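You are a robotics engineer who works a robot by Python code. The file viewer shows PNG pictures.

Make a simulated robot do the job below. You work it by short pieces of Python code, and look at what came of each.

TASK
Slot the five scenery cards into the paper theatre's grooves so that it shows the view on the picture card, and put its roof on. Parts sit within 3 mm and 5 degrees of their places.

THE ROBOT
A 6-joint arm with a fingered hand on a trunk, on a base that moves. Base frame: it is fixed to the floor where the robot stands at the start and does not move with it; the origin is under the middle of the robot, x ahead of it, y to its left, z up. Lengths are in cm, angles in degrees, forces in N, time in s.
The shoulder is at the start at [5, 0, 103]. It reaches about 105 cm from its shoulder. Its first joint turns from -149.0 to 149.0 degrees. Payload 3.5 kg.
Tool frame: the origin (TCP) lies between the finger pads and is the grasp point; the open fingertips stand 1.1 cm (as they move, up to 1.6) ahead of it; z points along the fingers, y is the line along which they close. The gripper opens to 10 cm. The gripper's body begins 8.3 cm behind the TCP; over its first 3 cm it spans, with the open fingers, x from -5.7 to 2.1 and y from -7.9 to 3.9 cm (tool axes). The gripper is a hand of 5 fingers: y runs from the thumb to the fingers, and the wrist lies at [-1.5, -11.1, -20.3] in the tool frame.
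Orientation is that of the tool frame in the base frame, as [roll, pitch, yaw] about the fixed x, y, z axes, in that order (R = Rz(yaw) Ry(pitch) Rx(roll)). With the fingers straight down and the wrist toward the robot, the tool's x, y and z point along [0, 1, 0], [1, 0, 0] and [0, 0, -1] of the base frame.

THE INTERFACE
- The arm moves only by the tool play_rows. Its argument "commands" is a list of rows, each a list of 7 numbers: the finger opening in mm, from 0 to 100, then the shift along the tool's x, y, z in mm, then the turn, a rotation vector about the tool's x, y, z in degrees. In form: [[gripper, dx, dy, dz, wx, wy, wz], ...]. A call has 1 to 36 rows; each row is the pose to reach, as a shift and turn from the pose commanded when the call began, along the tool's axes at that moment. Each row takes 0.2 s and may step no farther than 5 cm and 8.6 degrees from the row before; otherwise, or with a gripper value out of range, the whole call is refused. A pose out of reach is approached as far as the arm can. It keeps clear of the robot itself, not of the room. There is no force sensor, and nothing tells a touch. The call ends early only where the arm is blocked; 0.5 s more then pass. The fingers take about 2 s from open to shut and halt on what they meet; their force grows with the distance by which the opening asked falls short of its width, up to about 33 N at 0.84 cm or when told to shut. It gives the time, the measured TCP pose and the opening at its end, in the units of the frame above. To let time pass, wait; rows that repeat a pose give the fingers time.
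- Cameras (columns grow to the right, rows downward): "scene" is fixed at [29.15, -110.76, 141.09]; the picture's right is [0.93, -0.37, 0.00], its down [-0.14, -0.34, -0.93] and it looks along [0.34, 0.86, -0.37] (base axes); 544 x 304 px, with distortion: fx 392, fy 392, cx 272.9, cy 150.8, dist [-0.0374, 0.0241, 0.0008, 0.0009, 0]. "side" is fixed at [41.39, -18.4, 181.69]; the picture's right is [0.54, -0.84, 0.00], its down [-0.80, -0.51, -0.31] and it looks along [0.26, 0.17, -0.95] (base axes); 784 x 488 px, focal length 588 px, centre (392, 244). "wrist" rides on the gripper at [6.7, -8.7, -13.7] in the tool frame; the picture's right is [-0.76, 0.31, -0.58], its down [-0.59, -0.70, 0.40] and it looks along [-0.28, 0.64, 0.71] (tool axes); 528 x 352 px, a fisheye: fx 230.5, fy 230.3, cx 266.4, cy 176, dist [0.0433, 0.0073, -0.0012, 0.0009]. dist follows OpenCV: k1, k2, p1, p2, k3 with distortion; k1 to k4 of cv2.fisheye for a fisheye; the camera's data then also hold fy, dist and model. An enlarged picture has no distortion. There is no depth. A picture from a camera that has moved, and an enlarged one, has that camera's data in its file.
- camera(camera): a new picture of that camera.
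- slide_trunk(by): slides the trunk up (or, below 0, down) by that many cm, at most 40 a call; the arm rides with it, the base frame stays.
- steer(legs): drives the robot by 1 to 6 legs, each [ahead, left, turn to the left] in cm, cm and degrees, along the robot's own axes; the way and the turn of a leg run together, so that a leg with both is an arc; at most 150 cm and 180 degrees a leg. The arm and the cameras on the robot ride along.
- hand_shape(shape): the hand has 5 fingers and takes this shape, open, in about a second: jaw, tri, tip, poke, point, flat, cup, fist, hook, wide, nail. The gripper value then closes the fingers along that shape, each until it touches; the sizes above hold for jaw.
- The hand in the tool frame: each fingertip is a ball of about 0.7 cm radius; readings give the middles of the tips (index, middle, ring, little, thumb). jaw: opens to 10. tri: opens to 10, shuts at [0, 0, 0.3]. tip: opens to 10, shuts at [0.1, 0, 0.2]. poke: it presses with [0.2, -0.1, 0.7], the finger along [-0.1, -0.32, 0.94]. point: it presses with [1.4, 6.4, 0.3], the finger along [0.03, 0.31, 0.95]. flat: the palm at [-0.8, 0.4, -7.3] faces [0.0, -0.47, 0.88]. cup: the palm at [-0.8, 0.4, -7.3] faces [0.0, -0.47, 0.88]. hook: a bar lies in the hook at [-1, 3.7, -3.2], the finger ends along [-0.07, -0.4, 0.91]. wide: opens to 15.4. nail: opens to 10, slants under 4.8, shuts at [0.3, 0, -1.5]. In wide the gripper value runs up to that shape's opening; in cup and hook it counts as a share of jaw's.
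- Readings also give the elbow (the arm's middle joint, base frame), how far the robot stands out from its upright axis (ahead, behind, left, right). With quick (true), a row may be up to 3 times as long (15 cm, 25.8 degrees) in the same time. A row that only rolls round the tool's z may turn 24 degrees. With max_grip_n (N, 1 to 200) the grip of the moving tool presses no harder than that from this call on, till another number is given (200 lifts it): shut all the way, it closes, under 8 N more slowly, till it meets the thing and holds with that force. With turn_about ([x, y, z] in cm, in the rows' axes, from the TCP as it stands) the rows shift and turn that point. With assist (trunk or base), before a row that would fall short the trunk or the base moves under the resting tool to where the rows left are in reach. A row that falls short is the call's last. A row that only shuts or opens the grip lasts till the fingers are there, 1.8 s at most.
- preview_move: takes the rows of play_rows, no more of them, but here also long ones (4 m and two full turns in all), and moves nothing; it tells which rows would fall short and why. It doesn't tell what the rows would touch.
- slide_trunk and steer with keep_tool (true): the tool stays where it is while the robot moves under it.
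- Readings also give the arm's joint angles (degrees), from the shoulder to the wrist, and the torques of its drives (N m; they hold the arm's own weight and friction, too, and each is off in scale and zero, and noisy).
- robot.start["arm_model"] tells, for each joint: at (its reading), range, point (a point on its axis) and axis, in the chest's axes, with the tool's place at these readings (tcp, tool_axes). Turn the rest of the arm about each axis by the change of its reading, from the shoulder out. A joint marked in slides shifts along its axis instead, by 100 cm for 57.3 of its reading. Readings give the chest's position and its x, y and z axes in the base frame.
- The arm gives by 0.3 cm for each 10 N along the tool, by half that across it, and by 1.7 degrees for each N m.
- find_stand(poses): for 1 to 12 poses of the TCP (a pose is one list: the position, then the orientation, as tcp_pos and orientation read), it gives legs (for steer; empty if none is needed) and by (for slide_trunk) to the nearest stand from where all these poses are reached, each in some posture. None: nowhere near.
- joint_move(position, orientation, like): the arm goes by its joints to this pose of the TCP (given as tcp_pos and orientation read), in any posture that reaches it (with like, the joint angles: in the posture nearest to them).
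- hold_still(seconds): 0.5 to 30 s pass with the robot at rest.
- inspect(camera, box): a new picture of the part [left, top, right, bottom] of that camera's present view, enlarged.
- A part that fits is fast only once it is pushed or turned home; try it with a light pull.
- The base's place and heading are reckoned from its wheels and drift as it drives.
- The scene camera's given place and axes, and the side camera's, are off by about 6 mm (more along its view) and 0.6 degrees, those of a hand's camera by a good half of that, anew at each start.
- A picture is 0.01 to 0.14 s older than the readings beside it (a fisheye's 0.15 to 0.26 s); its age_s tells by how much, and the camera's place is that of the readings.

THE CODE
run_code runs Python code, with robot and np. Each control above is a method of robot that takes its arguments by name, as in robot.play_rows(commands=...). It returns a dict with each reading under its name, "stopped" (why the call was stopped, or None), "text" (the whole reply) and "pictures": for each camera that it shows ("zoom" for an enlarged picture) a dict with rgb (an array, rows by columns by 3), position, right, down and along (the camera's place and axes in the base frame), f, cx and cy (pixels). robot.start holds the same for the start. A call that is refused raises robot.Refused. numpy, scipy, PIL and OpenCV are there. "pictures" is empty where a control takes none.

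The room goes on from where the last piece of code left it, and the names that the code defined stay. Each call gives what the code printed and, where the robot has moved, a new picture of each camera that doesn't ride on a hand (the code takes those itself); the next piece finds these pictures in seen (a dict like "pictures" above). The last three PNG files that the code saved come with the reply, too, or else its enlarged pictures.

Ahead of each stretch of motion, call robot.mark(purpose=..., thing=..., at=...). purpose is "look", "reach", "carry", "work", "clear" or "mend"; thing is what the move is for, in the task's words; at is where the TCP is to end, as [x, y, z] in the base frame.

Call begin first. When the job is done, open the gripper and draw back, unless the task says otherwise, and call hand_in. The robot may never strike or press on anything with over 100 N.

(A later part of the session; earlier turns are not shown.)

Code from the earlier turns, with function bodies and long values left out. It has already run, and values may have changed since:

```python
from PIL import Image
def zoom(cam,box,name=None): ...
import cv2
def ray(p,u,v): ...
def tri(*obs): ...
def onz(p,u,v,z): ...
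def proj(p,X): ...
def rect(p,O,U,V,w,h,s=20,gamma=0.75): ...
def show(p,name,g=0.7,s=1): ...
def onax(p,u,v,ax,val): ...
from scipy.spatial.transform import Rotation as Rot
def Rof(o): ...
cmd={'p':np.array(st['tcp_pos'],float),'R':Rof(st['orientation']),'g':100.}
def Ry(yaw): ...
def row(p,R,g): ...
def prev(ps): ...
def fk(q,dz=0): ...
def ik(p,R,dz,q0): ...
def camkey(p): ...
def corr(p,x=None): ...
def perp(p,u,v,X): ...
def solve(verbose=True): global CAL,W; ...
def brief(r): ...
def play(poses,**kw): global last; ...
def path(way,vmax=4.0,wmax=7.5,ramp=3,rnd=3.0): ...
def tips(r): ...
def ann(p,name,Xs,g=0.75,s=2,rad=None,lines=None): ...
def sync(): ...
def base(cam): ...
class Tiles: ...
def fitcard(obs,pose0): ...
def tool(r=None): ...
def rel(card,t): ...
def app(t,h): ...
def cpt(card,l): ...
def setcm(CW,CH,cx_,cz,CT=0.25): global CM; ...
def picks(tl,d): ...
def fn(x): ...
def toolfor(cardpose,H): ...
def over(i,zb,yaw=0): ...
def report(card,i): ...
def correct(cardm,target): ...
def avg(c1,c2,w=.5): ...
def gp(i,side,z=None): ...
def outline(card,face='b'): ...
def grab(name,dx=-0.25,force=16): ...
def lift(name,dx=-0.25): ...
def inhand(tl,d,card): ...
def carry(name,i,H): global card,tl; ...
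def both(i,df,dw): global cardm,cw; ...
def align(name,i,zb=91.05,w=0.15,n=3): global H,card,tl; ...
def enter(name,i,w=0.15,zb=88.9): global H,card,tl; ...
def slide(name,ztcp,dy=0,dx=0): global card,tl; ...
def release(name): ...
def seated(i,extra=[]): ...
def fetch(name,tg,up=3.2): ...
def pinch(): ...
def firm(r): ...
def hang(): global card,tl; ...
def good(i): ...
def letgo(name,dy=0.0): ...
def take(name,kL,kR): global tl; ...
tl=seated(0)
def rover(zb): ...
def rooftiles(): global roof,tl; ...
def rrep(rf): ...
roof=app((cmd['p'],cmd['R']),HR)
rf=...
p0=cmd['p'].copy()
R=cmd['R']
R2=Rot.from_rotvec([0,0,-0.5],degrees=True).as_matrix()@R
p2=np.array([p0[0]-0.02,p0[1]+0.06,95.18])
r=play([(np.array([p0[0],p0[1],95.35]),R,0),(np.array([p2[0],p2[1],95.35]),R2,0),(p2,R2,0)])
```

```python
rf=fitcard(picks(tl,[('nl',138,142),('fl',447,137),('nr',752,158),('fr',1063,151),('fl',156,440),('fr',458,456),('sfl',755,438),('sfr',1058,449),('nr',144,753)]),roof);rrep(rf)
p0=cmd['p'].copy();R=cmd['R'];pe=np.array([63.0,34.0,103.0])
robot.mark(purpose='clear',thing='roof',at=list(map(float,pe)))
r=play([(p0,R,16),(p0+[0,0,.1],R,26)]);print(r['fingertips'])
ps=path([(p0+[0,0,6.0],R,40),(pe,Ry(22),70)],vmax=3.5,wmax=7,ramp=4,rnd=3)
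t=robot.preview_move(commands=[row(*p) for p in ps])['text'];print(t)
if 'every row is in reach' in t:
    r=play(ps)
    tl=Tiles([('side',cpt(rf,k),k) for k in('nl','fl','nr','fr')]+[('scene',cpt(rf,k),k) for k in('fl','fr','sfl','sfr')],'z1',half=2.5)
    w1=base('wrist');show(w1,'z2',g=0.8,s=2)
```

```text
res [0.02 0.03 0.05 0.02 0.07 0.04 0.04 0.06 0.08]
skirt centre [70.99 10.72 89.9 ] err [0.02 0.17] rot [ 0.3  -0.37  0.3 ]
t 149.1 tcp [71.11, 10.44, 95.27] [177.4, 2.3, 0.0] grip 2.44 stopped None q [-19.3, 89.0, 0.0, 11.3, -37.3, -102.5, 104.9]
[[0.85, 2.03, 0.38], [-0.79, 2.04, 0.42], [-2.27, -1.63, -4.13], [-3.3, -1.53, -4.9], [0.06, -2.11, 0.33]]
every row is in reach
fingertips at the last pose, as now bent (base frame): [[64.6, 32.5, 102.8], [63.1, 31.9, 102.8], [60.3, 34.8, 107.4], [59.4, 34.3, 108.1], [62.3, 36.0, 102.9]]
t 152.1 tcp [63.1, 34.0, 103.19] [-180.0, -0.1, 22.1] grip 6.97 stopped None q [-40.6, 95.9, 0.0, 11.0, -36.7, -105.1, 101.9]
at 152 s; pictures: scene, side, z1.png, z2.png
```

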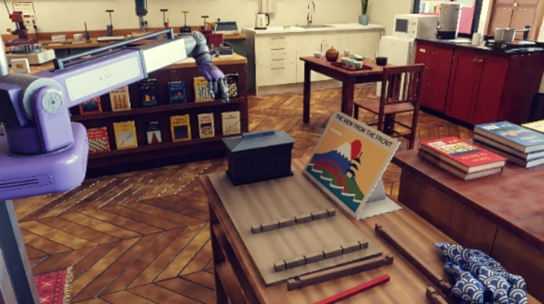

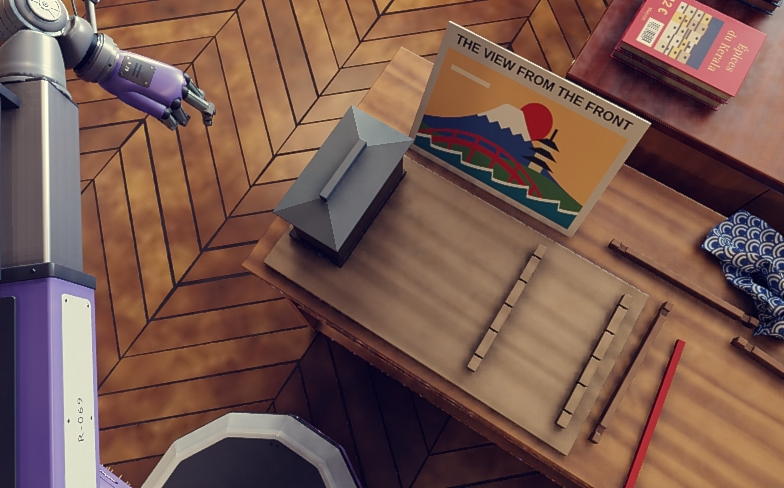

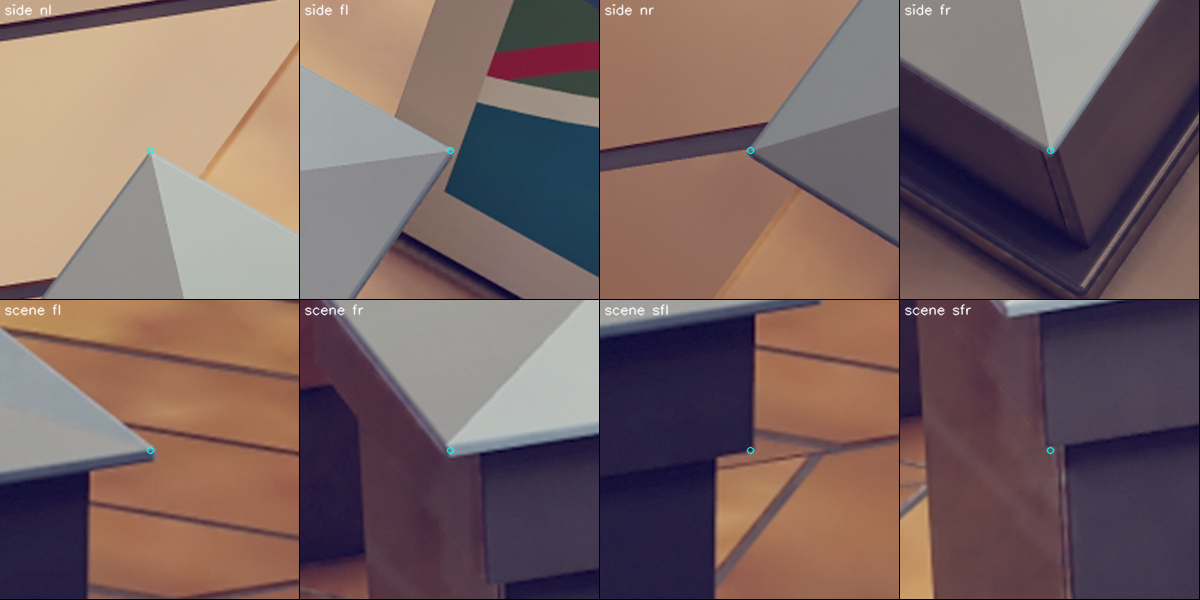

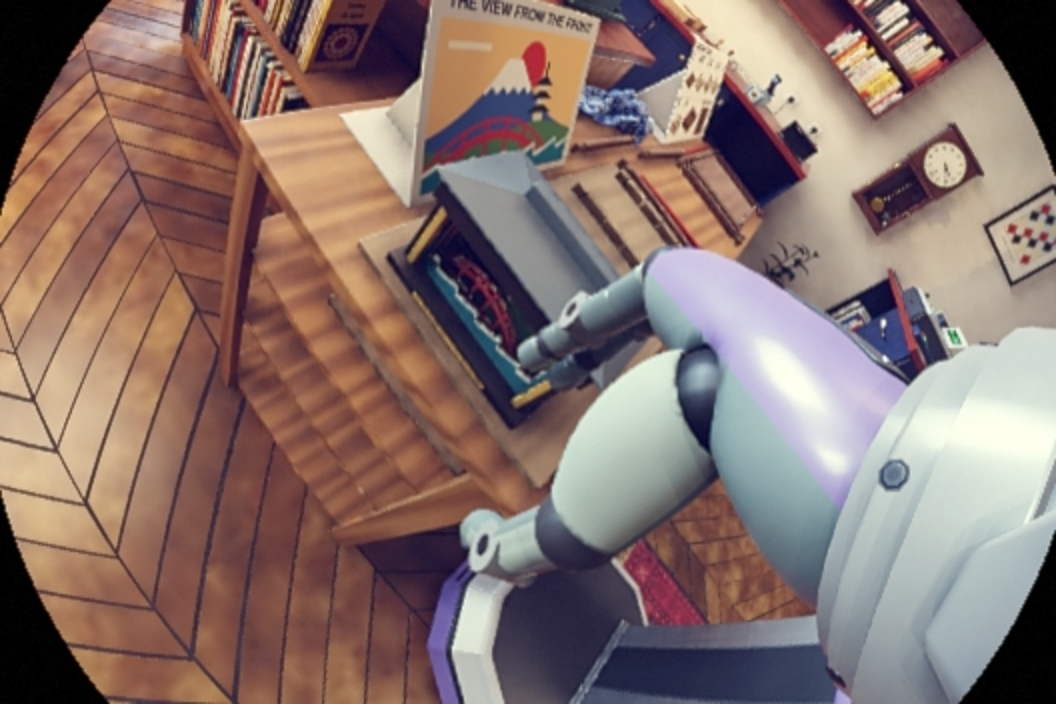

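```python
q=zoom('wrist',[185,70,315,220]);show(q,'z1',g=0.55,s=2)
A=robot.start['pictures']['side']['rgb'].astype(float);B=base('side')['rgb'].astype(float)
A=cv2.GaussianBlur(A,(3,3),0);B=cv2.GaussianBlur(B,(3,3),0);B*=np.median(A[:,600:])/np.median(B[:,600:])
Image.fromarray(np.clip(np.abs(A-B)*3,0,255).astype(np.uint8)).save('z2.png')
```

```text
at 152 s; pictures: z1.png, z2.png
```

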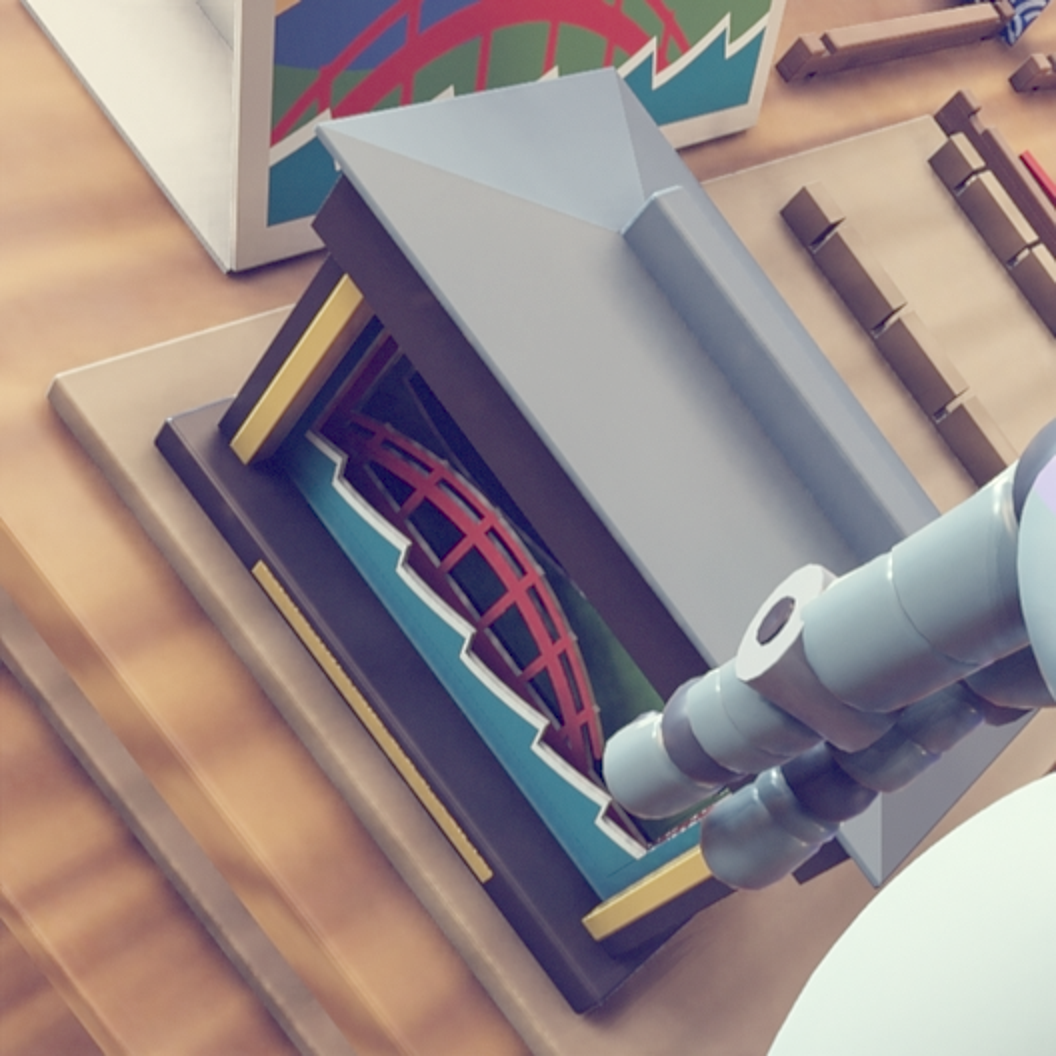

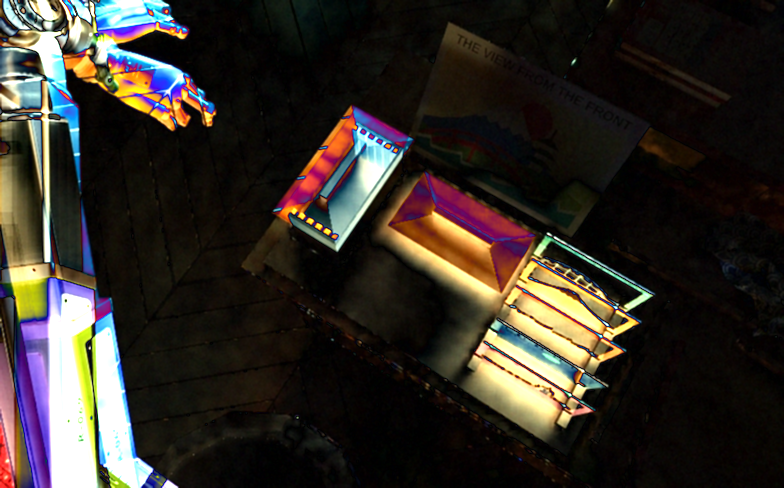

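Request:
hand_in()

```text
Handed in.
```

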